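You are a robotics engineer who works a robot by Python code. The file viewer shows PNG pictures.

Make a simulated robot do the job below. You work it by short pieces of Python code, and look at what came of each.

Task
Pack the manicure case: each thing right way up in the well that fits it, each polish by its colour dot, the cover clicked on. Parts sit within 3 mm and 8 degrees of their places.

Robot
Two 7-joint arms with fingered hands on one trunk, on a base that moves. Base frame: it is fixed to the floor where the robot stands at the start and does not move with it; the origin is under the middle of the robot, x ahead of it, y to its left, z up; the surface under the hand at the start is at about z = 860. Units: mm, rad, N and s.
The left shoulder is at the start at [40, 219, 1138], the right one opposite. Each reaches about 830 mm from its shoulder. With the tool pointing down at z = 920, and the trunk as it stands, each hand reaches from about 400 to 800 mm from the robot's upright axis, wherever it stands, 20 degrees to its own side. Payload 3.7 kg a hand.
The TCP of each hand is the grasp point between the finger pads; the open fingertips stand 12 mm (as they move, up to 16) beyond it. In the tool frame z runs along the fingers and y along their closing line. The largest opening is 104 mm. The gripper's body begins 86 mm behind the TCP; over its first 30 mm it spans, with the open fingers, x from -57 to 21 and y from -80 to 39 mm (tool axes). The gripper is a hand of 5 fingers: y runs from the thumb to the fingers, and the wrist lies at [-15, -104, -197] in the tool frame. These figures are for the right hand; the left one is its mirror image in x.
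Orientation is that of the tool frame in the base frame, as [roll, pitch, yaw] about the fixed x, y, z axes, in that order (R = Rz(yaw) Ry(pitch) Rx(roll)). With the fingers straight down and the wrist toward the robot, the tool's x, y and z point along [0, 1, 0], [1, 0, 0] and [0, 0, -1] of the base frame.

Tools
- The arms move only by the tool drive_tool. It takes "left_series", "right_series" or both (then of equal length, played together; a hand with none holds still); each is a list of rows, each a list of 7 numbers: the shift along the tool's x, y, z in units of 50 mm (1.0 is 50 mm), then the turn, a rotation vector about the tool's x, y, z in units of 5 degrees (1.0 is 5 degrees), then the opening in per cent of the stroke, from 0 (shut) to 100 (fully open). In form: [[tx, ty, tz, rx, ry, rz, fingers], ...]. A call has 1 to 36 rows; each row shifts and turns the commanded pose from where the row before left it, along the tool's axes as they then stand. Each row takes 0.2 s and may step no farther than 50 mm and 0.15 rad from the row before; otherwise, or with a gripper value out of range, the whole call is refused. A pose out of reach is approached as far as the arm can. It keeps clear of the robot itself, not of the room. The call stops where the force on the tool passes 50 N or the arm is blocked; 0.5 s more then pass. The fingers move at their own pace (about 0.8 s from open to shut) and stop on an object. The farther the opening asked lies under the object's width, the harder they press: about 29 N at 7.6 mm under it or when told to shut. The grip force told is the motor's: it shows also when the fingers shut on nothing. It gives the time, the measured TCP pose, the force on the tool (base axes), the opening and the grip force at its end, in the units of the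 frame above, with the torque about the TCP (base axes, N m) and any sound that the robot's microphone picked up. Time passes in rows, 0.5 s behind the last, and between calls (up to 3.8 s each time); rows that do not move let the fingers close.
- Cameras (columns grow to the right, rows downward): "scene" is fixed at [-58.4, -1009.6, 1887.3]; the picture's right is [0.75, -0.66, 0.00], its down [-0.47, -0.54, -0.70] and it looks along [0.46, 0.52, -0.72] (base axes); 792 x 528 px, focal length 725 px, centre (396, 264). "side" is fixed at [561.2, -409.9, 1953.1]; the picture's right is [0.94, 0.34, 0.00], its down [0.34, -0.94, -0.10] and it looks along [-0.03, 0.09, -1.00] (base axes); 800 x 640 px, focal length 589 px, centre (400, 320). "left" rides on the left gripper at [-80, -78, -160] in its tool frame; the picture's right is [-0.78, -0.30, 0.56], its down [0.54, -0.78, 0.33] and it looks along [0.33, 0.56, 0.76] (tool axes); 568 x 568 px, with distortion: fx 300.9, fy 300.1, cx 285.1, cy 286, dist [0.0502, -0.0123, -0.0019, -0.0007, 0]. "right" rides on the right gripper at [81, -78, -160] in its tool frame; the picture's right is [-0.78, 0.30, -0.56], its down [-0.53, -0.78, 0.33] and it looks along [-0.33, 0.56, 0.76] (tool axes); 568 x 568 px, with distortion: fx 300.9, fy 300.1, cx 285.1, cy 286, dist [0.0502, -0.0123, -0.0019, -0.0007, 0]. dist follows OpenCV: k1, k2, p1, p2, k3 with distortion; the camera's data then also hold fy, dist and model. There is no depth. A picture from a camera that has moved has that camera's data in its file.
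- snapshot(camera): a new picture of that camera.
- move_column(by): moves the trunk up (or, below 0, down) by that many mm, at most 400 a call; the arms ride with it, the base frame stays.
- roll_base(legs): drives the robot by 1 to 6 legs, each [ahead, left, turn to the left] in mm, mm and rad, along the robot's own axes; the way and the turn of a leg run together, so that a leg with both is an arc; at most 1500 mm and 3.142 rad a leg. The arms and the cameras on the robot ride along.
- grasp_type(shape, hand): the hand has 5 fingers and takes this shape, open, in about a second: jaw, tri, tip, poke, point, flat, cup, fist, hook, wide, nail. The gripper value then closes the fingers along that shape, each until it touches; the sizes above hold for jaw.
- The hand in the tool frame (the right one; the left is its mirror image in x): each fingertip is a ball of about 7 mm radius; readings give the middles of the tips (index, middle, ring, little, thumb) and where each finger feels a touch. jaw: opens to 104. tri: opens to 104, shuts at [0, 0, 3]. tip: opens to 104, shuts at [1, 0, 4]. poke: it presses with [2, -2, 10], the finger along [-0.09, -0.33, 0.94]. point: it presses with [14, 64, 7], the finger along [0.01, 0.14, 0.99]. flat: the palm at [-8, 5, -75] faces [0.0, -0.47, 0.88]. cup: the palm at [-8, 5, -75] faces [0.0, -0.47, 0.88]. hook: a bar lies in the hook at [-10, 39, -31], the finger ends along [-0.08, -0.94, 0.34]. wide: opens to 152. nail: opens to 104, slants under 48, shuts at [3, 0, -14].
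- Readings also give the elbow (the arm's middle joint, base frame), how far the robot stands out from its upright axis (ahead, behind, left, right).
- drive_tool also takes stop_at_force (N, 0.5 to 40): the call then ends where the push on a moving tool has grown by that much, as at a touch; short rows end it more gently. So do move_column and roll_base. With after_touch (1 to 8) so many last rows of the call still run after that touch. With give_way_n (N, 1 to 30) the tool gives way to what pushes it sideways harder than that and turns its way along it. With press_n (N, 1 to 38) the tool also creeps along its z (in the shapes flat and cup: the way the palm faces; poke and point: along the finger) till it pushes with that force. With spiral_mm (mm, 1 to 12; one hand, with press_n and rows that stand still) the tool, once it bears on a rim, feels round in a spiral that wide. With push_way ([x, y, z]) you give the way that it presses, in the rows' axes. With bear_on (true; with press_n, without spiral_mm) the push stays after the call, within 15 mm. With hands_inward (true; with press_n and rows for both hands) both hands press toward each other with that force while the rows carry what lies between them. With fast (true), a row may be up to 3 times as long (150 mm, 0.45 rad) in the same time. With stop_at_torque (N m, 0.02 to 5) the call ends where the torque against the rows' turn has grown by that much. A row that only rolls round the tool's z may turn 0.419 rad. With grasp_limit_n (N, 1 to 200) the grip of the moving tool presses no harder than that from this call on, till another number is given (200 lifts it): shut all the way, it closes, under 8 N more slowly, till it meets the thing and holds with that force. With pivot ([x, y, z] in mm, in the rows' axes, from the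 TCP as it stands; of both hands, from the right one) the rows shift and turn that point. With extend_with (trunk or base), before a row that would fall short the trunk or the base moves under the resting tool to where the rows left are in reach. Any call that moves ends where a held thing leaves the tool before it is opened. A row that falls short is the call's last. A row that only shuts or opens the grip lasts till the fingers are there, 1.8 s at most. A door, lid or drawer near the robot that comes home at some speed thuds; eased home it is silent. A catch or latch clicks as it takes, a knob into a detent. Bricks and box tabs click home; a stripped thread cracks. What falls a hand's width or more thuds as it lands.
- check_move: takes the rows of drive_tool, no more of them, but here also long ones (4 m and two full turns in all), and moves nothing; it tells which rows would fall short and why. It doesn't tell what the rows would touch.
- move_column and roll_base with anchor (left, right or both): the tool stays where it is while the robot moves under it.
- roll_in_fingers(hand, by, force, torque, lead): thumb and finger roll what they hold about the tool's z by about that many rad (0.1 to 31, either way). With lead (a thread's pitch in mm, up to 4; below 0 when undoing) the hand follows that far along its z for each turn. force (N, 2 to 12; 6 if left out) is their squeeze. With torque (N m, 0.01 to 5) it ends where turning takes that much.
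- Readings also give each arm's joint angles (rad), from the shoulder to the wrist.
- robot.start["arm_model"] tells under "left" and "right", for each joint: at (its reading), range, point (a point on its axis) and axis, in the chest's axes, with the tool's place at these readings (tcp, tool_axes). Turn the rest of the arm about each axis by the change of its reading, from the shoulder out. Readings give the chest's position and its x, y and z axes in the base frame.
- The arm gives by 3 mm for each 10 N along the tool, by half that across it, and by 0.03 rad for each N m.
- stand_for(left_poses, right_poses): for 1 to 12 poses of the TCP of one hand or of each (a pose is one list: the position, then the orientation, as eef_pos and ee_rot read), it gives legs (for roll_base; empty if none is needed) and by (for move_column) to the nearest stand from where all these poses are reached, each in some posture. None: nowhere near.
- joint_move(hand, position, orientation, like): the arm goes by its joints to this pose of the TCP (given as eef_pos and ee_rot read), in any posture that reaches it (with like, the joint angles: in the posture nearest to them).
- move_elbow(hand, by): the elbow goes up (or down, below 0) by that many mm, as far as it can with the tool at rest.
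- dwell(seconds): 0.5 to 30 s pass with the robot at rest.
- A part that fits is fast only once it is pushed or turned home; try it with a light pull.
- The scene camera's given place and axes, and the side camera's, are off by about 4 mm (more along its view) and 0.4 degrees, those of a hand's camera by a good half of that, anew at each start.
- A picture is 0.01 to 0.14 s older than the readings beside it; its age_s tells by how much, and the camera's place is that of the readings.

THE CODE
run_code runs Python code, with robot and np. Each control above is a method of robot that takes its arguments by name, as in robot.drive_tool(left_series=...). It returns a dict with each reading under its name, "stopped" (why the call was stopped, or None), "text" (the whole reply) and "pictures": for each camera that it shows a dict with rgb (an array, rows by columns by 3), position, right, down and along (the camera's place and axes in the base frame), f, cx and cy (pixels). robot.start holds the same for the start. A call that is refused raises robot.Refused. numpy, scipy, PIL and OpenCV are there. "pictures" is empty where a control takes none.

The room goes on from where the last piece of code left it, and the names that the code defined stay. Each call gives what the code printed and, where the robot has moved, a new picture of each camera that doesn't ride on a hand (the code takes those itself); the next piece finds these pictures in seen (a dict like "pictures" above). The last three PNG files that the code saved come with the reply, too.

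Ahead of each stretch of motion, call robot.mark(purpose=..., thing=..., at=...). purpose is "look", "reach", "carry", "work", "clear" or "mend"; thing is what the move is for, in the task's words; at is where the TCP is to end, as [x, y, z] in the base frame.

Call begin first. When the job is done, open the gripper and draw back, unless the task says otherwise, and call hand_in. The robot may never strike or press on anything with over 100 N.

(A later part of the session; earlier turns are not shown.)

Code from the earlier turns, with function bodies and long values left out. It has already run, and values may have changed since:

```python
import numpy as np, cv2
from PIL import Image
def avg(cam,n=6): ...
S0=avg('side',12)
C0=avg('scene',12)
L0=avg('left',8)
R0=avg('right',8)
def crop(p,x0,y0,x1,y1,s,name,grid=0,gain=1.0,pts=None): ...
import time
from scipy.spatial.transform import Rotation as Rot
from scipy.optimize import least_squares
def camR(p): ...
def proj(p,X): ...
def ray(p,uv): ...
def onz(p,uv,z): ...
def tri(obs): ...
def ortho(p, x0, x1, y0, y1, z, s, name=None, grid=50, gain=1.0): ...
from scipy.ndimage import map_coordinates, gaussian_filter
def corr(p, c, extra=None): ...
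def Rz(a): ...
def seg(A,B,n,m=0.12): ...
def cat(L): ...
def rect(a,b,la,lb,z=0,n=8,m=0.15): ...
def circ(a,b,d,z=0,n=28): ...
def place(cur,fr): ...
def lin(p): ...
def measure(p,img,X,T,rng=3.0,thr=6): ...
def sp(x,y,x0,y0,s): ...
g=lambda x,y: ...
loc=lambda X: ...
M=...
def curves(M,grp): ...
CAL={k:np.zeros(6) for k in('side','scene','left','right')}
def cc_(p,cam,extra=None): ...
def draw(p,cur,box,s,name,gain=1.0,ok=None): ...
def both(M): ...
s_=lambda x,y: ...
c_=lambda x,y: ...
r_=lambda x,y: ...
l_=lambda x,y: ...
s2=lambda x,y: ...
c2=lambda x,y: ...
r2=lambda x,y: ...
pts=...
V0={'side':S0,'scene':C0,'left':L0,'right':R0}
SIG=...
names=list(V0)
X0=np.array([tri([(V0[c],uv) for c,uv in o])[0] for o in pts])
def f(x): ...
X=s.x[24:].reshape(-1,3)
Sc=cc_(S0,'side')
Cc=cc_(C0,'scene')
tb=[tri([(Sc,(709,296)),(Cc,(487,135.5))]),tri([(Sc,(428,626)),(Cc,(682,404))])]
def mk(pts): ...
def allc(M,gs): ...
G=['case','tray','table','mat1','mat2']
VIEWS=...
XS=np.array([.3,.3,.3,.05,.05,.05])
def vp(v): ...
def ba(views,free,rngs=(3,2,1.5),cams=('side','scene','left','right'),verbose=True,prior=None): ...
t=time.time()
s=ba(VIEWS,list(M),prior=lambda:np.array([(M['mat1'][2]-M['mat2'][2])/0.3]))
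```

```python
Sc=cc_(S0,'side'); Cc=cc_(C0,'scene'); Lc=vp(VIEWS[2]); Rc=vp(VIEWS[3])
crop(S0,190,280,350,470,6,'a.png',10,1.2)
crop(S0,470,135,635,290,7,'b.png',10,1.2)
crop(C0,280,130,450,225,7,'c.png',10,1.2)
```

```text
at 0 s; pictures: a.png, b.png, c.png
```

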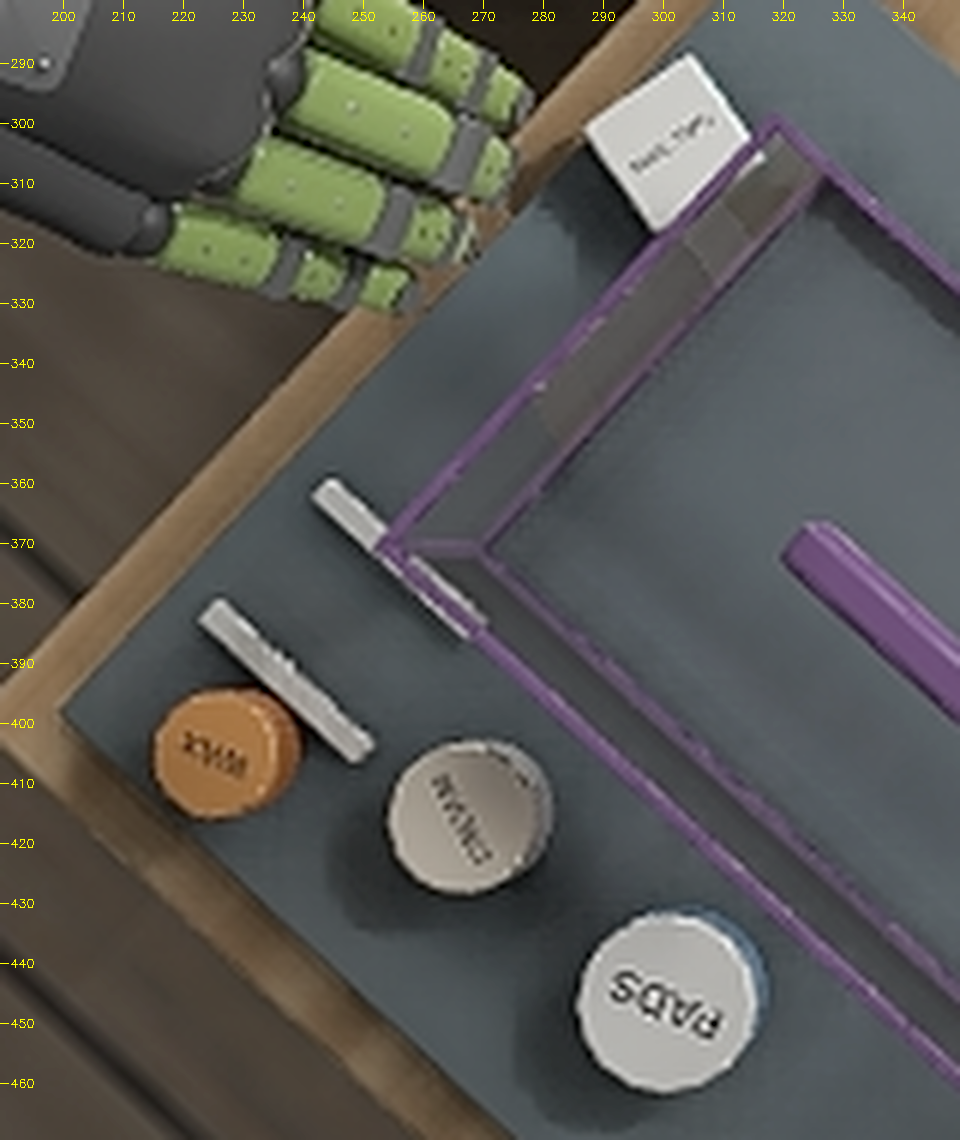

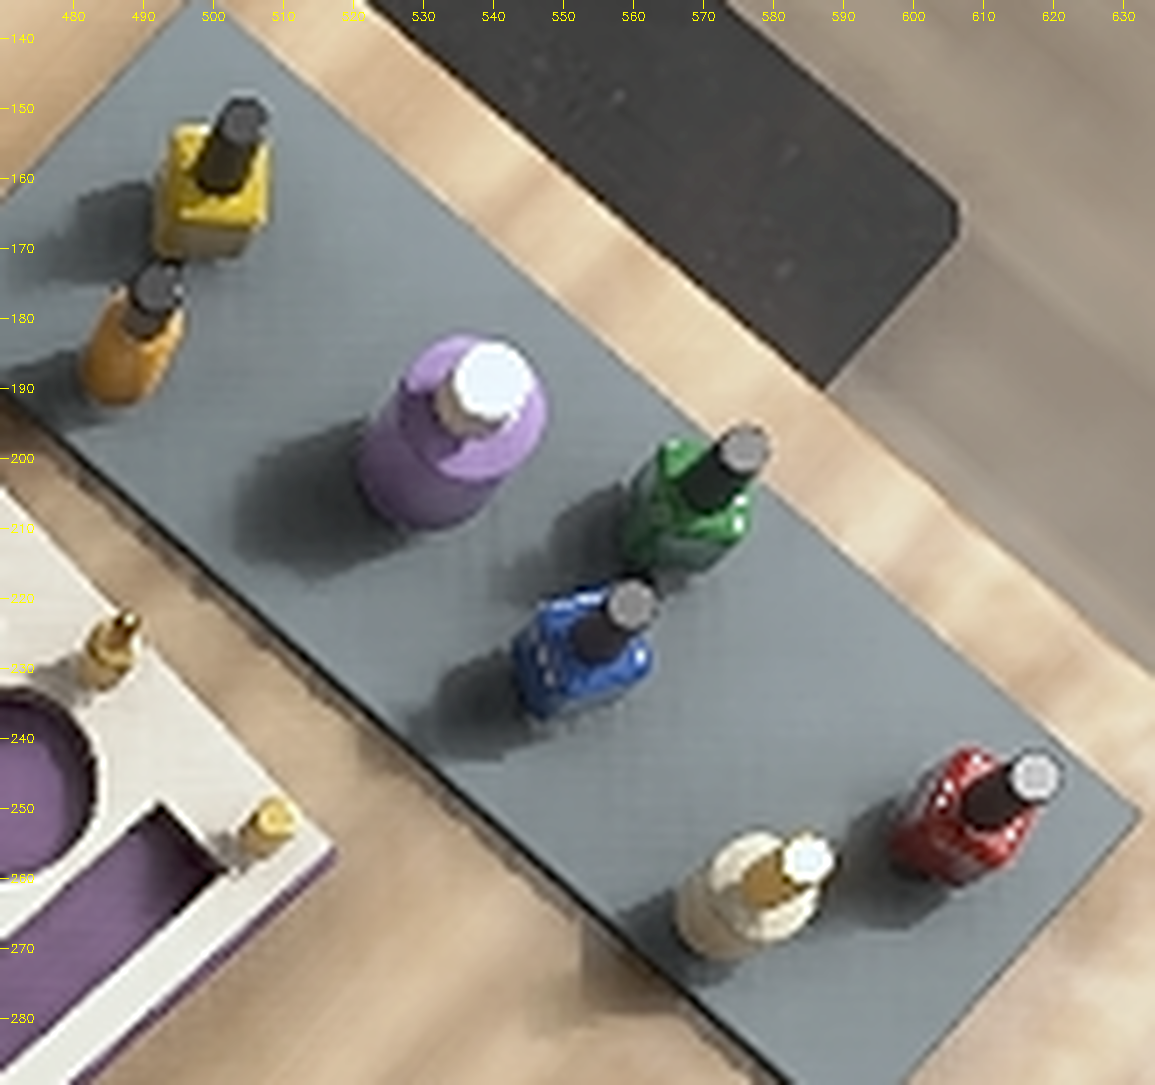

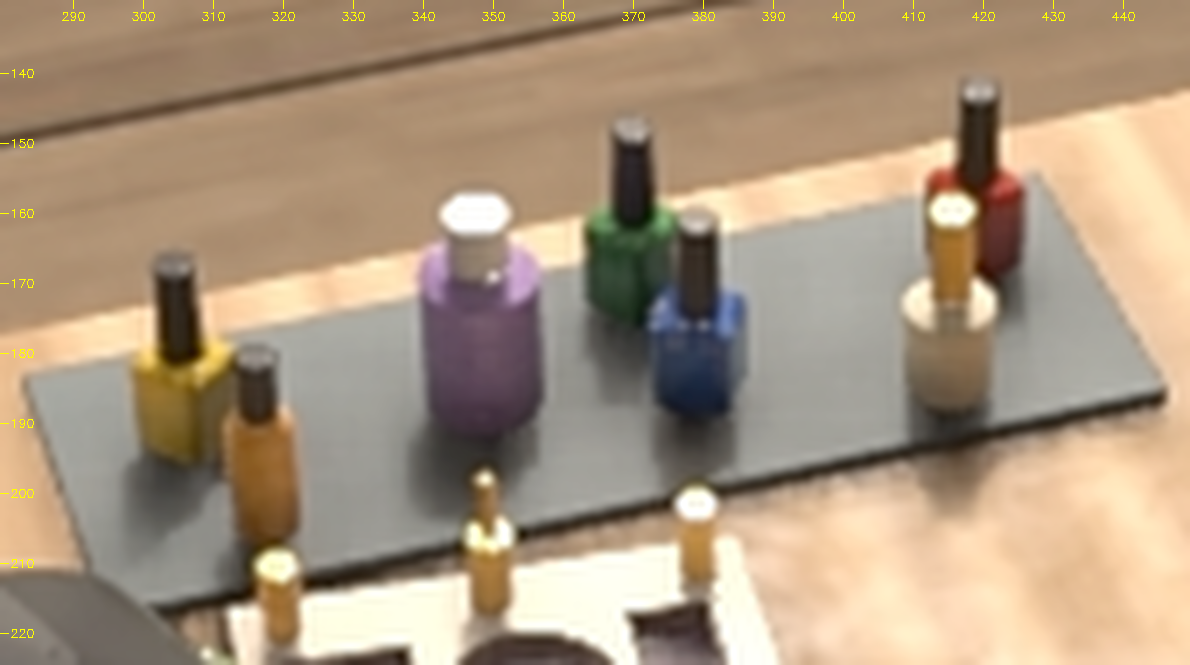

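```python
sA=lambda x,y:(Sc,sp(x,y,190,280,6)); sB=lambda x,y:(Sc,sp(x,y,470,135,7)); sT=lambda x,y:(Sc,sp(x,y,330,400,6)); sK=lambda x,y:(Sc,sp(x,y,360,185,7))
cA=lambda x,y:(Cc,sp(x,y,320,385,8)); cB=lambda x,y:(Cc,sp(x,y,280,130,7)); cT=lambda x,y:(Cc,sp(x,y,480,250,6)); cK=lambda x,y:(Cc,sp(x,y,300,190,9)); rK=lambda x,y:(Rc,sp(x,y,40,70,6)); lK=lambda x,y:(Lc,sp(x,y,370,110,5))
def T_(nm,*o):
    X,r=tri(o); print(nm,X,np.abs(r).max()); return X
I={}
I['wax']=T_('wax',sA(216,755),cA(405,604)); I['cream']=T_('cream',sA(462,819),cA(683,338)); I['pads']=T_('pads',sA(668,1001),cA(1071,217))
I['potA']=T_('potA',sT(901,160),cT(177,168)); I['potB']=T_('potB',(Sc,(328.3,495.3)),cT(205,974))
for nm,a,b in (('yellow',(243,121),(173,263)),('oil',(158,287),(256,355)),('rem',(492,380),(476,213)),('green',(744,449),(632,128)),('blue',(632,603),(698,219)),('top',(808,859),(954,208)),('red',(1036,776),(980,89))): I[nm]=T_(nm,sB(*a),cB(*b))
print('pum'); pum=[T_('',sT(1181,371),cT(457,82)),T_('',sT(1260,462),cT(567,66)),T_('',sT(1115,587),cT(628,193)),T_('',sT(1034,494),cT(519,208))]
print('buf'); buf=[T_('',sT(719,830),cT(728,528)),T_('',sT(763,903),cT(812,527)),T_('',sT(509,1078),cT(903,779)),T_('',sT(460,1005),cT(817,783))]
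print('fileA'); fA=[T_('',sT(957,639),cT(627,345)),T_('',sT(1003,668),cT(670,323)),T_('',sT(874,887),cT(829,486)),T_('',sT(824,856),cT(786,510))]
print('fileB'); fB=[T_('',sT(106,671),cT(351,972)),T_('',sT(281,845),cT(602,902)),T_('',sT(241,887),cT(629,961)),T_('',sT(65,711),cT(382,1033))]
print('brush bristles'); br=[T_('',sT(929,508),cT(498,258)),T_('',sT(978,553),cT(557,245)),T_('',sT(826,705),cT(642,397)),T_('',sT(780,657),cT(582,410))]
print('handle'); T_('',sT(597,434),cT(316,386)); T_('',sT(494,556),cT(381,492))
print('posts')
K=lambda X:(np.asarray(X)-M['case'][:3])@Rz(np.radians(M['case'][3]))
for o in ((sK(723,119),cK(176,187),rK(191,170),lK(121,712)),(sK(1044,468),cK(716,106),rK(695,160),lK(121,333)),(sK(131,638),cK(331,840),rK(724,958)),(sK(452,999),rK(1122,821),cK(921,745)),(sK(897,269),cK(444,74),rK(479,90),lK(102,480)),(sK(294,803),cK(624,714),rK(963,840)),(cK(449,146),rK(467,166),lK(121,512))): print(K(T_('',*o)))
print('rails'); T_('',sA(322,487),cA(122,369)); T_('',sA(210,609),cA(192,588)); T_('',sA(362,755),cA(514,487))
print('cover'); cv_=lambda x,y:(Cc,sp(x,y,300,190,4))
T_('',sA(776,118),cv_(122,424)); T_('',sA(383,547),cv_(236,724)); T_('',sT(184,420),cv_(816,559)); T_('',(Sc,(426.2,395.8)),cv_(657,294))
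T_('',sA(830,175),cv_(143,601)); T_('',sA(478,549),cA(332,225)); T_('',sT(215,360),cv_(779,738))
```

```text
wax [ 287.92 -567.57  891.1 ] 0.2
cream [ 364.67 -560.09  893.92] 0.0
pads [ 441.46 -589.6   893.16] 0.2
potA [ 729.12 -447.41  891.17] 0.3
potB [ 516.38 -652.67  890.05] 0.5
yellow [604.98  27.74 935.25] 0.1
oil [599.15 -20.36 932.61] 0.4
rem [686.2  -16.52 939.02] 0.1
green [752.77 -10.27 935.02] 0.1
blue [738.83 -57.89 934.47] 0.3
top [ 801.13 -105.31  934.94] 0.2
red [848.75 -65.33 934.52] 0.1
pum
 [ 828.76 -478.05  886.89] 0.2
 [ 860.14 -496.05  887.08] 0.4
 [ 830.91 -544.66  886.95] 0.1
 [ 799.19 -527.01  888.09] 0.0
buf
 [ 743.18 -649.67  890.61] 0.2
 [ 762.44 -665.17  889.89] 0.3
 [ 708.75 -736.55  890.15] 0.1
 [ 688.39 -721.89  891.45] 0.2
fileA
 [ 795.25 -577.16  869.55] 0.1
 [ 810.98 -580.58  870.99] 0.2
 [ 794.85 -653.23  871.74] 0.2
 [ 778.11 -650.08  870.99] 0.1
fileB
 [ 557.4  -671.72  871.68] 0.5
 [ 624.81 -701.97  873.25] 0.3
 [ 617.73 -718.1   869.94] 0.1
 [ 550.41 -688.28  868.41] 0.0
brush bristles
 [ 769.6  -540.53  897.47] 0.2
 [ 787.85 -548.3   896.65] 0.4
 [ 759.79 -604.13  896.09] 0.1
 [ 742.49 -595.67  895.99] 0.0
handle
 [ 668.25 -550.35  923.75] 0.5
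 [ 650.75 -591.01  927.24] 0.3
posts
 [565.25 -73.43 904.63] 0.2
[103.39  62.49  26.78]
 [ 674.43 -132.35  904.8 ] 0.4
[103.5  -61.57  26.95]
 [ 466.72 -255.39  904.6 ] 0.3
[-103.53   62.59   26.75]
 [ 576.2  -314.18  903.6 ] 0.7
[-103.16  -61.67   25.76]
 [ 619.71 -102.57  925.69] 0.9
[103.67   0.72  47.85]
 [ 521.64 -283.39  924.95] 0.7
[-102.04    0.97   47.1 ]
 [ 620.27 -102.93  904.63] 0.4
[103.61   0.06  26.78]
rails
 [ 284.47 -483.45  874.16] 0.1
 [ 265.41 -529.79  872.8 ] 0.1
 [ 325.61 -554.97  875.15] 0.1
cover
 [ 395.4  -338.5   992.09] 0.1
 [ 335.82 -485.34  990.26] 0.0
 [ 556.06 -575.2   994.45] 0.8
 [ 616.17 -428.13  990.48] 0.3
 [ 397.2  -340.62  876.07] 0.2
 [ 336.55 -485.1   874.84] 0.1
 [ 556.64 -574.43  873.83] 0.4
at 0 s; pictures: none, as the robot has not moved
```

```python
ST=robot.start
def pose(r,h):
    T=np.eye(4); T[:3,:3]=Rot.from_euler('xyz',r[h+'_ee_rot']).as_matrix(); T[:3,3]=r[h+'_eef_pos']; return T
def tf(T,X): return np.asarray(X,float)@T[:3,:3].T+T[:3,3]
TR=pose(ST,'right'); TL=pose(ST,'left')
def gridview(p,T,box,s,name,xs=0,mir=1):
    x0,y0,x1,y1=box; c=crop(p,x0,y0,x1,y1,s,None,0,1.5)
    for y in range(-140,81,20):
        for z in range(-240,21,20):
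            q=proj(p,tf(T,[xs*mir,y,z])); Q=(int((q[0]-x0+.5)*s),int((q[1]-y0+.5)*s)); cv2.circle(c,Q,2,(255,0,0) if y and z else (0,255,255),-1)
            if y==80 and z%40==0: cv2.putText(c,'z%d'%z,Q,0,.45,(255,255,0),1)
            if z==20 and y%40==0: cv2.putText(c,'y%d'%y,Q,0,.45,(255,255,0),1)
    for t in ST[('right' if mir==1 else 'left')+'_fingertips']:
        q=proj(p,tf(T,t)); cv2.circle(c,(int((q[0]-x0+.5)*s),int((q[1]-y0+.5)*s)),4,(255,0,255),1)
    Image.fromarray(c).save(name)
gridview(Cc,TR,(140,140,370,330),5,'a.png',0)
gridview(Cc,TL,(90,0,290,170),5,'b.png',0,-1)
gridview(Sc,TR,(20,130,310,350),4,'c.png',0)
```

```text
at 0 s; pictures: a.png, b.png, c.png
```

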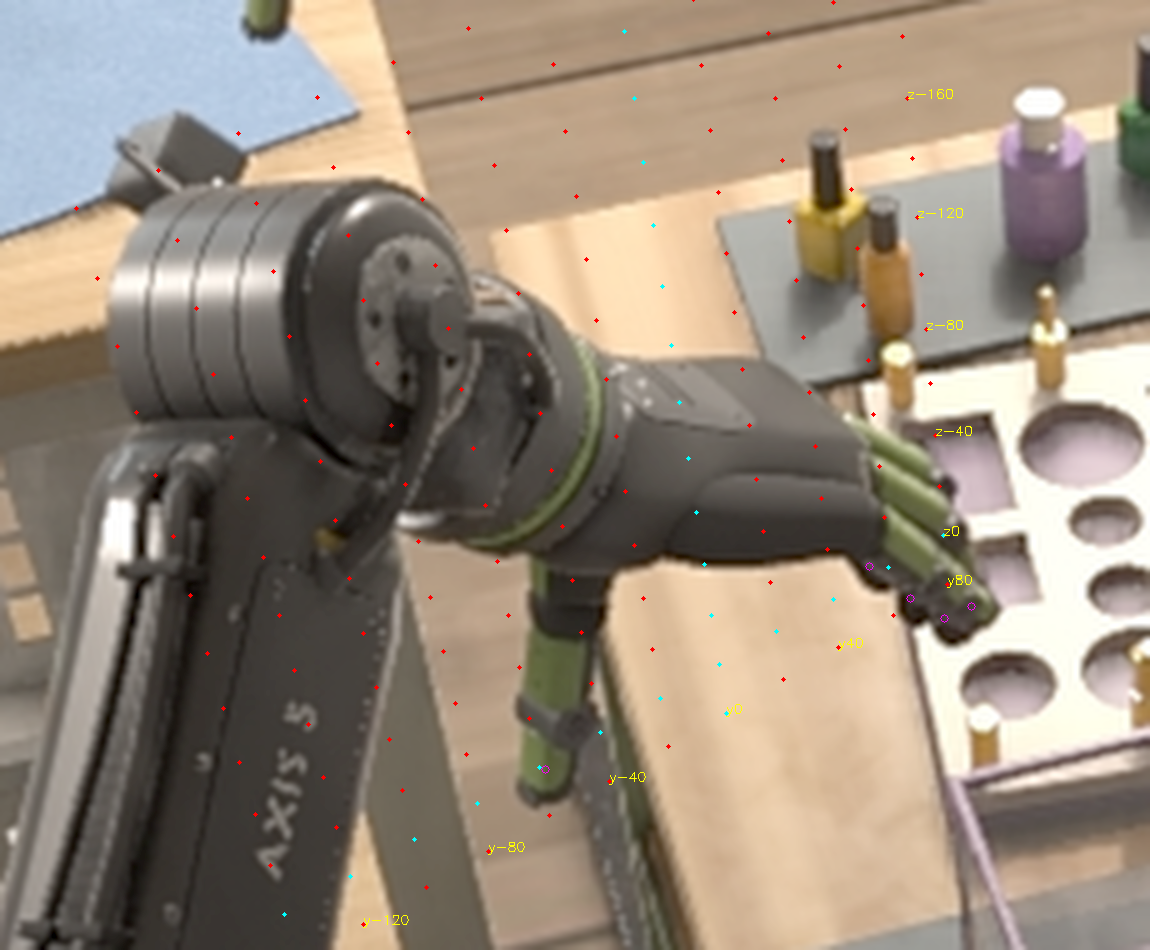

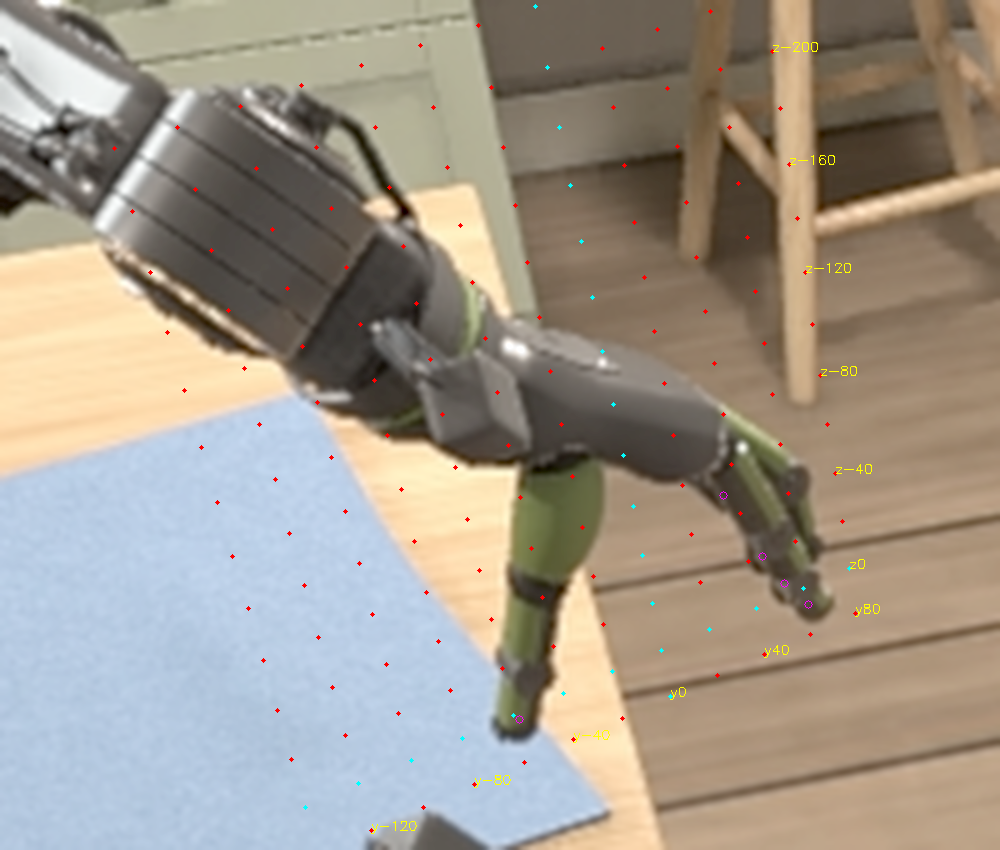

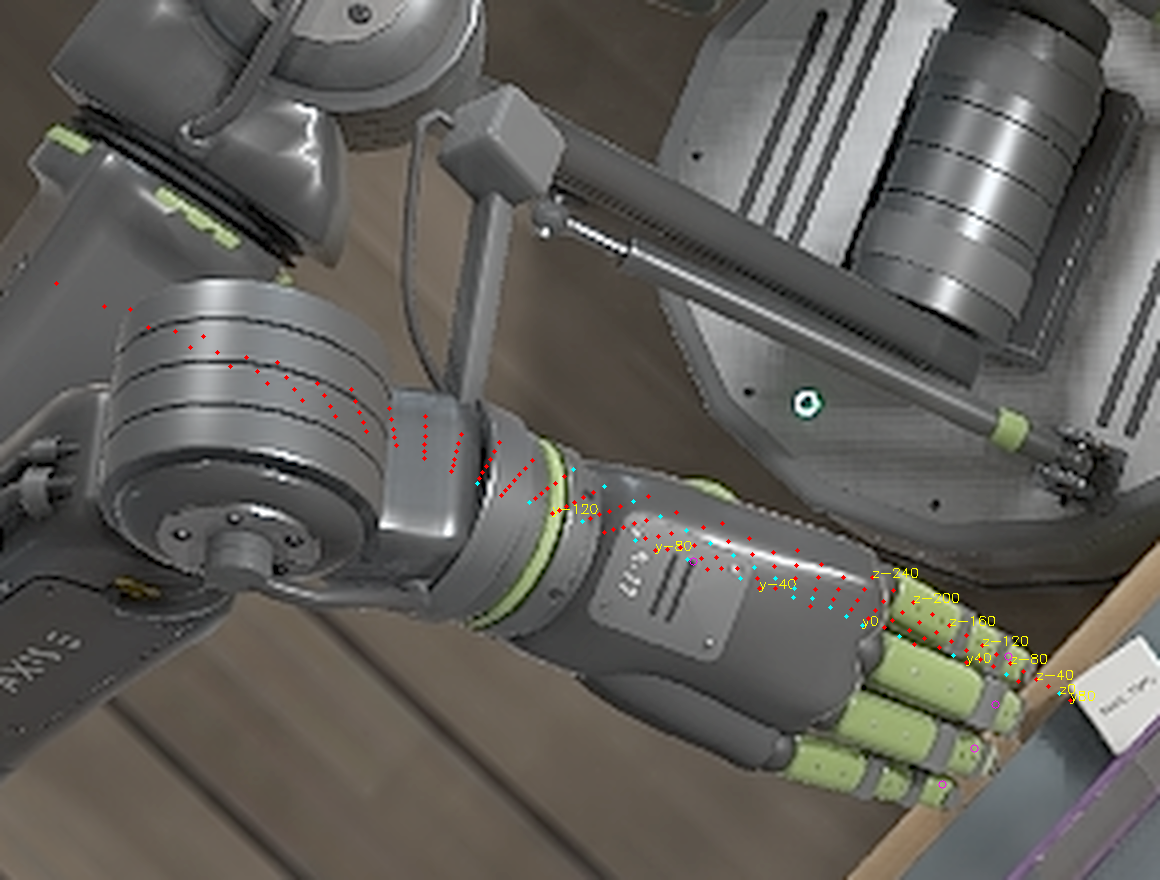

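```python
AM=ST['arm_model']
def rod(a,t):
    K=np.array([[0,-a[2],a[1]],[a[2],0,-a[0]],[-a[1],a[0],0]]); return np.eye(3)+np.sin(t)*K+(1-np.cos(t))*K@K
ARM={}
for h in AM:
    m=AM[h]; A=np.array(m['axis'],float); A/=np.linalg.norm(A,axis=1,keepdims=True)
    T0=np.eye(4); U,_,Vt=np.linalg.svd(np.array(m['tool_axes']).T); T0[:3,:3]=U@Vt; T0[:3,3]=m['tcp']
    ARM[h]=dict(at=np.array(m['at']),A=A,P=np.array(m['point'],float),T0=T0,lo=np.array(m['range'])[:,0],hi=np.array(m['range'])[:,1])
def fk(h,q):
    m=ARM[h]; R=np.eye(3); t=np.zeros(3); Ps=[];As=[]
    for i in range(7):
        Ps.append(R@m['P'][i]+t); As.append(R@m['A'][i]); Ri=rod(m['A'][i],q[i]-m['at'][i]); t=t+R@(m['P'][i]-Ri@m['P'][i]); R=R@Ri
    T=np.eye(4); T[:3,:3]=R@m['T0'][:3,:3]; T[:3,3]=R@m['T0'][:3,3]+t
    return T,np.array(Ps),np.array(As)
def ik(h,Tc,q0,it=60,pull=0.05):
    m=ARM[h]; q=np.array(q0,float); mid=(m['lo']+m['hi'])/2; hr=(m['hi']-m['lo'])/2
    for i in range(it):
        T,Ps,As=fk(h,q); e=np.r_[(Tc[:3,3]-T[:3,3])/200,Rot.from_matrix(Tc[:3,:3]@T[:3,:3].T).as_rotvec()]
        J=np.vstack([np.cross(As,T[:3,3]-Ps).T/200,As.T]); Ji=J.T@np.linalg.inv(J@J.T+2e-3*np.eye(6))
        g=-((q-mid)/hr)**7*pull*6 if i<it-10 else 0*q
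        d=Ji@e+(np.eye(7)-Ji@J)@g; n=np.abs(d).max()
        q=np.clip(q+d*min(1,0.3/max(n,1e-9)),m['lo']+.02,m['hi']-.02)
        if n<1e-4: break
    T,Ps,As=fk(h,q)
    return q,np.linalg.norm(Tc[:3,3]-T[:3,3])+200*np.linalg.norm(Rot.from_matrix(Tc[:3,:3]@T[:3,:3].T).as_rotvec()),Ps
def down(xyz,psi,pitch=0,roll=0):
    # tool y along azimuth psi (deg); pitch: about tool x, + lifts the fingers' side ; roll about tool y
    a=np.radians(psi); y=np.array([np.cos(a),np.sin(a),0]); z=np.array([0,0,-1.]); x=np.cross(y,z)
    T=np.eye(4); T[:3,:3]=np.stack([x,y,z],1)@Rot.from_euler('xy',[-pitch,roll],degrees=True).as_matrix(); T[:3,3]=xyz; return T
def chest(x,y,hd,z=1137.3):
    T=np.eye(4); T[:3,:3]=Rz(np.radians(hd)); T[:3,3]=[x,y,z]; return T
TA=-22.18
uv2=lambda u,v:(Rz(np.radians(TA))@[u,v,0])[:2]
toUV=lambda X:(Rz(np.radians(-TA))@np.r_[X[0],X[1],0])[:2]
CW=lambda a,b,z=0:M['case'][:3]+Rz(np.radians(M['case'][3]))@[a,b,z]
for h in ARM:
    T,Ps,As=fk(h,ARM[h]['at']); print(h,np.linalg.norm(Ps[3]-Ps[1]),np.linalg.norm(Ps[5]-Ps[3]),tf(np.linalg.inv(T),Ps[5]))
Q0={h:ARM[h]['at'].copy() for h in ARM}
def yawrange(h,C,xyz,pitch=0,psis=range(-120,181,15)):
    out=''
    Ci=np.linalg.inv(C)
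    for ps in psis:
        best=None
        for q0 in (Q0['right'],Q0['left'],np.array([1.2,.6,0,1.2,0,0,0])):
            q,e,Ps=ik(h,Ci@down(xyz,ps,pitch),q0,40)
            mg=np.minimum(q-ARM[h]['lo'],ARM[h]['hi']-q).min()
            if e<1.5 and (best is None or mg>best): best=mg
            if best is not None and best>0.3: break
        out+='.' if best is None else ('#' if best>0.3 else '+')
    return out
tg={'wax':I['wax'],'cream':I['cream'],'pads':I['pads'],'potA':I['potA'],'potB':I['potB'],'tips':np.array([350,-350,890]),'pum':np.mean(pum,0),'buf':np.mean(buf,0),'brush':np.mean(br,0),'fA':np.mean(fA,0),'fB':np.mean(fB,0),'trayh':np.array([659,-571,915]),'cover':np.array([476,-457,1003]),'c_near':CW(60,46,10),'c_far':CW(45,-50,10),'c_wax':CW(-64,47,10),'c_cover':CW(0,0,150),'red':I['red'],'yellow':I['yellow']}
for k,v in tg.items(): print(k,toUV(v))
print(' '*8,'psi -120..180 step 15 ; index 8 is 0')
C=chest(0,0,0)
for k,v in tg.items(): print('%-8s'%k,yawrange('right',C,v),yawrange('left',C,v))
```

```text
left 317.90149417704845 293.5567406822742 [  14.98 -104.42 -197.28]
right 317.8788448450132 293.5143097022699 [ -15.03 -104.42 -197.16]
wax [ 480.88 -416.88]
cream [ 549.13 -380.98]
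pads [ 631.38 -379.31]
potA [ 844.08 -139.05]
potB [ 724.56 -409.43]
tips [ 456.23 -191.97]
pum [ 961.43 -160.35]
buf [ 933.74 -368.05]
brush [ 924.33 -241.04]
fA [ 968.26 -269.68]
fB [ 806.49 -421.76]
trayh [ 825.8  -279.96]
cover [ 613.3  -243.48]
c_near [562.83 100.48]
c_far [656.64  75.15]
c_wax [548.39 -22.68]
c_cover [602.05  35.84]
red [810.61 259.92]
yellow [549.74 254.08]
         psi -120..180 step 15 ; index 8 is 0
wax      +##############+++.## .....................
cream    ++############++++++# .....................
pads     #############........ .....................
potA     ..................... .....................
potB     .########+........... .....................
tips     .++++++++++######++++ .....................
pum      ..................... .....................
buf      ..................... .....................
brush    ..................... .....................
fA       ..................... .....................
fB       ..................... .....................
trayh    .....++.............. .....................
cover    ++++##########++....+ .....................
c_near   ++++#############+... ..#######++..........
c_far    ..+###########....... .....................
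c_wax    ++++##############+++ ..++++++.............
c_cover  .+++############+.... ....++++.............
red      ..................... .....................
yellow   ....++#########...... ..##########++.......
at 0 s; pictures: none, as the robot has not moved
```

```python
# generic solids. object: T (4x4, origin at the middle of the bottom), parts: list of dict(kind, dims...) 
def solid_pts(part,camo):
    # returns normalised samples (N,3) and tangents, visible from camo (camera position in object frame)
    k=part['k']; z0,z1=part['z']; P=[];Tn=[];lab=[]
    if k=='cyl':
        r=part['d'][0]/2; az=np.arctan2(camo[1],camo[0]); D=np.hypot(camo[0],camo[1]); be=np.arccos(min(1,r/max(D,1e-6)))
        n=part.get('n',40); t=np.linspace(0,2*np.pi,n,endpoint=False); facing=np.cos(t-az)>np.cos(be)+0.08
        for zz,vis in ((1,camo[2]>z1),(0,camo[2]<z0)):
            for a,fc in zip(t,facing):
                if (zz==1 and not part.get('top',1)) or (zz==0 and not part.get('bot',1)): continue
                if vis and fc and not part.get('inner',1): continue
                if vis or fc: P.append((.5*np.cos(a),.5*np.sin(a),zz)); Tn.append((-np.sin(a),np.cos(a),0)); lab.append(zz)
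        if be>0.3:
            for a in (az+be,az-be):
                for zz in np.linspace(.15,.85,6): P.append((.5*np.cos(a),.5*np.sin(a),zz)); Tn.append((0,0,1)); lab.append(2)
    else:
        a,b=part['d']; fv={(0,1):camo[0]>a/2,(0,-1):camo[0]<-a/2,(1,1):camo[1]>b/2,(1,-1):camo[1]<-b/2,(2,1):camo[2]>z1,(2,-1):camo[2]<z0}
        L=[a,b,z1-z0]
        for ax in range(3):
            o=[i for i in range(3) if i!=ax]
            for s0 in(1,-1):
                for s1 in(1,-1):
                    v0,v1=fv[(o[0],s0)],fv[(o[1],s1)]
                    if not(v0 or v1): continue
                    if v0 and v1 and not part.get('inner',1): continue
                    if ax<2 and ((s1==1 and not part.get('top',1)) or (s1==-1 and not part.get('bot',1))): continue
                    n=int(np.clip(L[ax]/3.5,0,18)); m=min(.3,part.get('m',3.5)/L[ax])
                    for t in np.linspace(-.5+m,.5-m,n):
                        p=[0,0,0]; p[ax]=t; p[o[0]]=.5*s0; p[o[1]]=.5*s1; p[2]+=.5; tt=[0,0,0]; tt[ax]=1; P.append(p); Tn.append(tt); lab.append(2 if ax==2 else (s1+1)//2)
    return np.array(P,float).reshape(-1,3),np.array(Tn,float).reshape(-1,3),np.array(lab)
def scale(part,P):
    d=part['d']; return np.stack([P[:,0]*d[0],P[:,1]*d[-1],part['z'][0]+P[:,2]*(part['z'][1]-part['z'][0])],1)
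def mkT(x,y,z,yaw=0):
    T=np.eye(4); T[:3,:3]=Rz(np.radians(yaw)); T[:3,3]=[x,y,z]; return T
def yawof(T): return np.degrees(np.arctan2(T[1,0],T[0,0]))
def occl(p,X,caps):
    # True where the line of sight to X passes a capsule (A,B,r)
    out=np.zeros(len(X),bool); C=p['position']; d=X-C; L=np.linalg.norm(d,axis=1); d=d/L[:,None]
    for A,B,r in caps:
        for t in np.linspace(0,1,max(2,int(np.linalg.norm(B-A)/(r*.5))+1)):
            Q=A+(B-A)*t-C; s=np.clip(d@Q,0,L); out|=np.linalg.norm(d*s[:,None]-Q,axis=1)<r
    return out
import copy
def fit_obj(ob,cams,dof='xy',dims=(),rngs=(3,2,1.2),caps=(),sig=None,thr=5,verbose=True,centre=None):
    ob=copy.deepcopy(ob); T0=ob['T'].copy(); idx=['xyzrpw'.index(c) for c in dof]; sg=np.array(sig if sig is not None else [5,5,5,5,5,10],float)
    def getd(o,d): return o['parts'][d[0]][d[1]][d[2]]
    x=np.r_[np.zeros(len(idx)),[getd(ob,d) for d in dims]]; x0=x.copy()
    cen=T0[:3,3] if centre is None else np.asarray(centre,float)
    def apply(x):
        v=np.zeros(6); v[idx]=x[:len(idx)]; R=Rot.from_rotvec(np.radians(v[3:])).as_matrix(); T=T0.copy(); T[:3,:3]=R@T0[:3,:3]; T[:3,3]=cen+R@(T0[:3,3]-cen)+v[:3]; ob['T']=T
        for d,val in zip(dims,x[len(idx):]): ob['parts'][d[0]][d[1]][d[2]]=val
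    for rng in rngs:
        apply(x); obs=[]
        for ci,p in enumerate(cams):
            camo=tf(np.linalg.inv(ob['T']),p['position']); img=gaussian_filter(p['rgb'].astype(np.float32),(0.4,0.4,0))
            for pi,part in enumerate(ob['parts']):
                P,Tn,lab=solid_pts(part,camo)
                if not len(P): continue
                X=tf(ob['T'],scale(part,P)); q,n,ok=measure(p,img,X,Tn@ob['T'][:3,:3].T,rng*(1 if 'dist' in p else .7),thr)
                own=[(tf(ob['T'],[0,0,o['z'][0]+min(o['d'])/2]),tf(ob['T'],[0,0,max(o['z'][0]+min(o['d'])/2,o['z'][1]-min(o['d'])/2)]),min(o['d'])/2+.5) for j,o in enumerate(ob['parts']) if j>pi and o.get('occ',0)]
                if len(caps) or own: ok&=~occl(p,X,list(caps)+own)
                if ok.any(): obs.append((ci,pi,P[ok],q[ok],n[ok]))
        def res(x,raw=False):
            apply(x); r=[((proj(cams[ci],tf(ob['T'],scale(ob['parts'][pi],P)))-q)*n).sum(1) for ci,pi,P,q,n in obs]
            if raw: return r
            r=np.concatenate(r)/(0.3 if rng<2.5 else 0.8); r=np.sign(r)*np.sqrt(np.log1p(r*r))*.7
            return np.r_[r,(x-x0)/np.r_[sg[idx],[4]*len(dims)]]
        s=least_squares(res,x,max_nfev=30); x=s.x
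    r=res(x,True); ob['obs']=obs; ob['sd']=np.sqrt(np.diag(np.linalg.inv(s.jac.T@s.jac)))
    if verbose:
        st=[(ci,int(sum(len(a) for a,o in zip(r,obs) if o[0]==ci)),round(float(np.median(np.abs(np.concatenate([a for a,o in zip(r,obs) if o[0]==ci])))),2)) for ci in sorted({o[0] for o in obs})]
        print(ob.get('name',''),'pos',ob['T'][:3,3],'yaw %.1f'%yawof(ob['T']),'tilt',np.degrees(ob['T'][:2,2]),'d',x[:len(idx)],'dims',x[len(idx):],'sd',ob['sd'][:len(idx)],st)
    return ob
def tile(p,X,half,size=400,obs=(),gain=1.2,extra=None):
    c=proj(p,X); x0,y0=int(c[0]-half),int(c[1]-half); s=size/(2*half)
    A=np.array([[s,0,-(x0-.5)*s-.5],[0,s,-(y0-.5)*s-.5]]); im=cv2.warpAffine(p['rgb'],A,(size,size),flags=cv2.INTER_CUBIC)
    im=np.clip(255*(im/255.)**(1/gain),0,255).astype(np.uint8)
    def dots(Xs,col):
        for q in proj(p,Xs):
            if np.all(np.abs(q)<3000): cv2.circle(im,(int(((q[0]-x0+.5)*s-.5)*16),int(((q[1]-y0+.5)*s-.5)*16)),18,col,-1,cv2.LINE_AA,4)
    for ob in obs:
        camo=tf(np.linalg.inv(ob['T']),p['position'])
        for part in ob['parts']:
            P,Tn,lab=solid_pts(part,camo)
            if len(P): dots(tf(ob['T'],scale(part,P)),(0,255,0))
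    if extra is not None: dots(extra,(0,255,255))
    return im
def sheet(tiles,cols,name):
    while len(tiles)%cols: tiles.append(np.zeros_like(tiles[0]))
    Image.fromarray(np.vstack([np.hstack(tiles[i:i+cols]) for i in range(0,len(tiles),cols)])).save(name)
ZM=866.0
def mkbox(nm,c4,**kw):
    c4=np.array(c4); c=c4.mean(0); e1=(c4[1]-c4[0]+c4[2]-c4[3])/2; e2=(c4[0]-c4[3]+c4[1]-c4[2])/2
    if np.linalg.norm(e1)<np.linalg.norm(e2): e1,e2=e2,e1
    return dict(name=nm,T=mkT(c[0],c[1],ZM,np.degrees(np.arctan2(e1[1],e1[0]))),parts=[dict(k='box',d=[np.linalg.norm(e1),np.linalg.norm(e2)],z=[0,c[2]-ZM],**kw)])
def mkcyl(nm,d): return dict(name=nm,T=mkT(I[nm][0],I[nm][1],ZM),parts=[dict(k='cyl',d=[d],z=[0,I[nm][2]-ZM])])
O={}
for nm,d in (('wax',36),('cream',43),('pads',52),('potA',29),('potB',29)): O[nm]=fit_obj(mkcyl(nm,d),[Sc,Cc],'xy',[(0,'d',0),(0,'z',1),(0,'z',0)])
for nm,c4 in (('pum',pum),('buf',buf)): O[nm]=fit_obj(mkbox(nm,c4),[Sc,Cc],'xyw',[(0,'d',0),(0,'d',1),(0,'z',1),(0,'z',0)])
for nm,c4 in (('fA',fA),('fB',fB)): O[nm]=fit_obj(mkbox(nm,c4,bot=0),[Sc,Cc],'xyw',[(0,'d',0),(0,'d',1),(0,'z',1)])
b=mkbox('brush',br); b['parts'][0].update(d=[70,26],z=[0,18],top=0,m=6); O['brush']=fit_obj(b,[Sc,Cc],'xyw',[(0,'d',0),(0,'d',1)])
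tp=[onz(Sc,sp(*q,190,280,6),891) for q in ((690,52),(765,157),(657,234),(583,128))]
O['tips']=fit_obj(mkbox('tips',tp),[Sc,Cc,Rc],'xyw',[(0,'d',0),(0,'d',1),(0,'z',1),(0,'z',0)])
tl=[]
for nm in O:
    for p in (Sc,Cc): tl.append(tile(p,O[nm]['T'][:3,3]+[0,0,10],30 if nm in('buf','fA','fB','brush') else 23,260,[O[nm]]))
sheet(tl,6,'a.png')
```

```text
wax pos [ 288.17 -567.19  866.  ] yaw 0.0 tilt [0. 0.] d [0.25 0.38] dims [36.46 26.19  0.33] sd [0.12 0.13] [(0, 64, 0.18), (1, 64, 0.2)]
cream pos [ 364.7  -559.76  866.  ] yaw 0.0 tilt [0. 0.] d [0.03 0.33] dims [43.29 28.17  0.47] sd [0.11 0.11] [(0, 69, 0.11), (1, 70, 0.15)]
pads pos [ 441.25 -589.8   866.  ] yaw 0.0 tilt [0. 0.] d [-0.21 -0.2 ] dims [51.37 27.88  0.71] sd [0.14 0.13] [(0, 64, 0.16), (1, 64, 0.13)]
potA pos [ 729.07 -447.84  866.  ] yaw 0.0 tilt [0. 0.] d [-0.05 -0.43] dims [27.8  25.42  1.  ] sd [0.23 0.15] [(0, 65, 0.3), (1, 68, 0.26)]
potB pos [ 515.59 -652.57  866.  ] yaw 0.0 tilt [0. 0.] d [-0.79  0.1 ] dims [28.29 25.69  0.5 ] sd [0.16 0.14] [(0, 66, 0.32), (1, 68, 0.14)]
pum pos [ 829.23 -511.02  866.  ] yaw 59.8 tilt [0. 0.] d [-0.52  0.42  0.85] dims [57.49 36.19 22.29  2.36] sd [0.19 0.14 0.32] [(0, 91, 0.16), (1, 90, 0.22)]
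buf pos [ 725.74 -693.52  866.  ] yaw 52.9 tilt [0. 0.] d [ 0.04 -0.2  -0.03] dims [89.99 24.32 24.3   1.4 ] sd [0.18 0.13 0.17] [(0, 90, 0.12), (1, 88, 0.15)]
fA pos [ 794.67 -615.17  866.  ] yaw 77.6 tilt [0. 0.] d [-0.13  0.09  0.48] dims [74.21 17.52  5.26] sd [0.19 0.18 0.29] [(0, 49, 0.07), (1, 49, 0.11)]
fB pos [ 587.82 -694.79  866.  ] yaw -23.8 tilt [0. 0.] d [0.23 0.23 0.19] dims [73.55 18.2   4.74] sd [0.18 0.11 0.26] [(0, 48, 0.08), (1, 49, 0.05)]
brush pos [ 765.57 -572.06  866.  ] yaw 60.6 tilt [0. 0.] d [ 0.64  0.1  -2.93] dims [70.25 27.52] sd [0.27 0.19 0.5 ] [(0, 38, 0.25), (1, 28, 0.12)]
tips pos [ 351.17 -348.92  866.  ] yaw 55.5 tilt [0. 0.] d [-0.39 -0.22 -0.25] dims [39.68 39.7  25.77  1.58] sd [0.09 0.08 0.27] [(0, 72, 0.23), (1, 82, 0.14), (2, 82, 0.16)]
at 0 s; pictures: a.png
```

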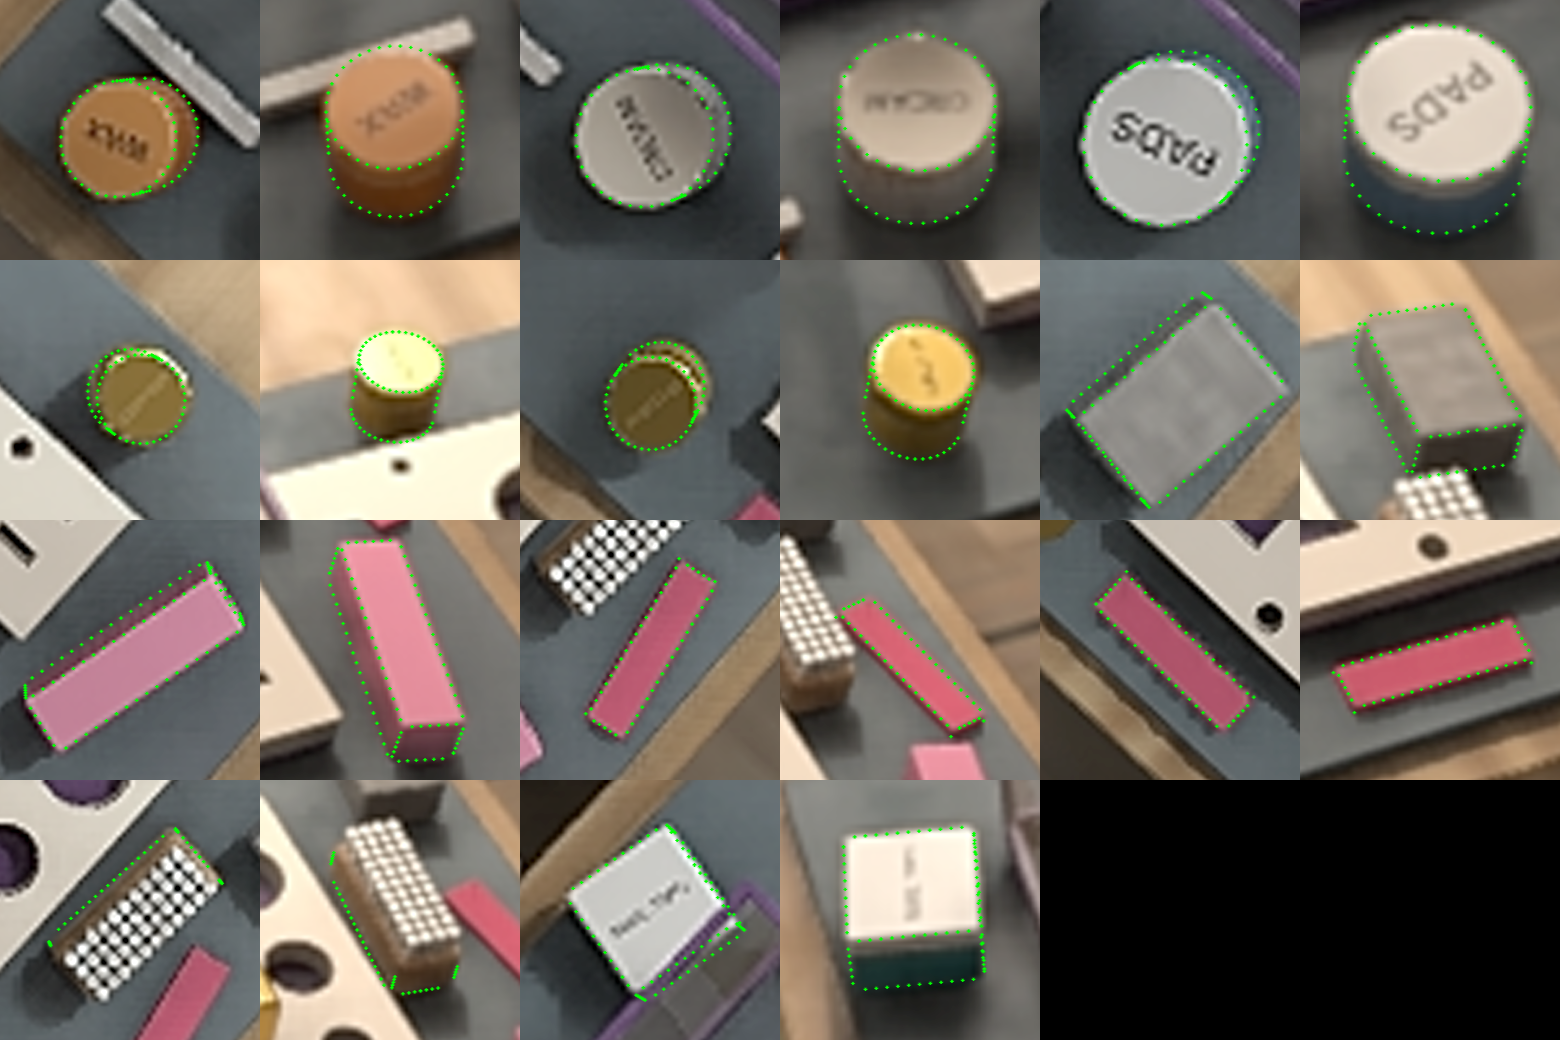

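```python
TW=lambda a,b,z=0:M['tray'][:3]+Rz(np.radians(M['tray'][3]))@[a,b,z]
def reach(h,C,T,seeds=None):
    Ci=np.linalg.inv(C); best=None
    for q0 in seeds or (Q0['right'],Q0['left'],np.array([1.2,.6,0,1.2,0,0,0]),np.array([1.5,1.2,-1,1.2,1.5,-1,.5])):
        q,e,Ps=ik(h,Ci@T,q0,50); mg=np.minimum(q-ARM[h]['lo'],ARM[h]['hi']-q).min()
        if e<1.5 and (best is None or mg>best[0]): best=(mg,q,tf(C,Ps[3]),np.linalg.norm(Ps[5]-Ps[1]))
        if best is not None and best[0]>0.4: break
    return best
PF={'pum':down([829,-511,882],-30),'buf':down([726,-693,884],-37),'brush':down([766,-572,880],-28),'fA':down([800,-587,870],-12.4),'fB':down([561,-683,870],66),
'slot1':down(TW(-62,-42,55),-23,0,90),'slot2':down(TW(-86,-42,55),-23,0,90),'slot2h':down(TW(-86,-42,90),-23,0,90),'potA':down([729,-448,885],-20),'potB':down([516,-653,885],-20),'pads':down([441,-590,887],-22),'padsA':down([441,-590,887],30),
'wpum':down(CW(60,46,8),-28),'wbuf':down(CW(45,-50,8),-28),'wbrush':down(CW(-54,-50,8),-28),'wp1':down(CW(16,-6,8),50),'wpads':down(CW(62,-5,8),36),'overcover':down([560,-400,1060],-28),'tray':down([659,-571,912],-23),'trayc':down(CW(0,0,75),-28)}
for (u,v,hd) in ((120,-270,20),(120,-230,20),(120,-300,10),(120,-330,5)):
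    C=chest(*uv2(u,v),hd); print((u,v,hd),uv2(u,v))
    print('  ',' | '.join('%s %s'%(k,'--' if (b:=reach('right',C,T)) is None else '%.2f/%d/%d'%(b[0],b[3],b[2][2])) for k,T in PF.items()))
```

```text
(120, -270, 20) [   9.19 -295.32]
   pum -- | buf 0.76/539/1069 | brush 0.72/552/1046 | fA 0.67/586/1056 | fB 0.57/513/1134 | slot1 0.87/529/1102 | slot2 0.82/535/1103 | slot2h 0.77/522/1121 | potA 0.58/512/1038 | potB 0.38/331/1151 | pads 0.04/238/1156 | padsA 0.25/296/951 | wpum 0.39/529/1146 | wbuf 0.46/543/1128 | wbrush 0.41/453/1150 | wp1 0.78/463/1014 | wpads 0.75/493/1026 | overcover 0.31/380/1254 | tray 0.60/441/1077 | trayc 0.40/480/1212
(120, -230, 20) [  24.29 -258.28]
   pum 0.50/599/1070 | buf 0.83/537/1080 | brush 0.75/542/1051 | fA 0.75/578/1057 | fB 0.52/524/1137 | slot1 0.78/540/1104 | slot2 0.73/548/1104 | slot2h 0.69/535/1125 | potA 0.59/494/1041 | potB 0.40/336/1187 | pads 0.04/240/948 | padsA 0.30/308/944 | wpum 0.39/491/1161 | wbuf 0.44/508/1139 | wbrush 0.39/420/1151 | wp1 0.77/434/1012 | wpads 0.72/461/1020 | overcover 0.27/356/1239 | tray 0.68/433/1093 | trayc 0.39/444/1220
(120, -300, 10) [  -2.13 -323.1 ]
   pum -- | buf 0.74/573/1050 | brush 0.55/595/1064 | fA -- | fB 0.76/528/1076 | slot1 0.87/541/915 | slot2 0.84/544/918 | slot2h 0.85/531/929 | potA 0.67/564/1048 | potB 0.49/357/1096 | pads 0.16/272/1122 | padsA 0.32/315/1029 | wpum 0.02/592/1103 | wbuf 0.07/606/1106 | wbrush 0.46/516/1136 | wp1 0.58/525/1034 | wpads 0.42/556/1056 | overcover 0.41/437/1270 | tray 0.54/483/1053 | trayc 0.33/544/1174
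(120, -330, 5) [ -13.46 -350.88]
   pum -- | buf 0.53/597/1068 | brush -- | fA -- | fB 0.70/540/1056 | slot1 0.94/550/916 | slot2 0.94/552/917 | slot2h 0.95/539/928 | potA 0.47/599/1078 | potB 0.57/378/1056 | pads 0.26/299/1118 | padsA 0.38/331/1088 | wpum -- | wbuf -- | wbrush 0.31/559/1097 | wp1 0.37/567/1089 | wpads 0.12/599/1099 | overcover 0.43/476/1264 | tray 0.56/513/1053 | trayc 0.05/589/1147
at 0 s; pictures: none, as the robot has not moved
```

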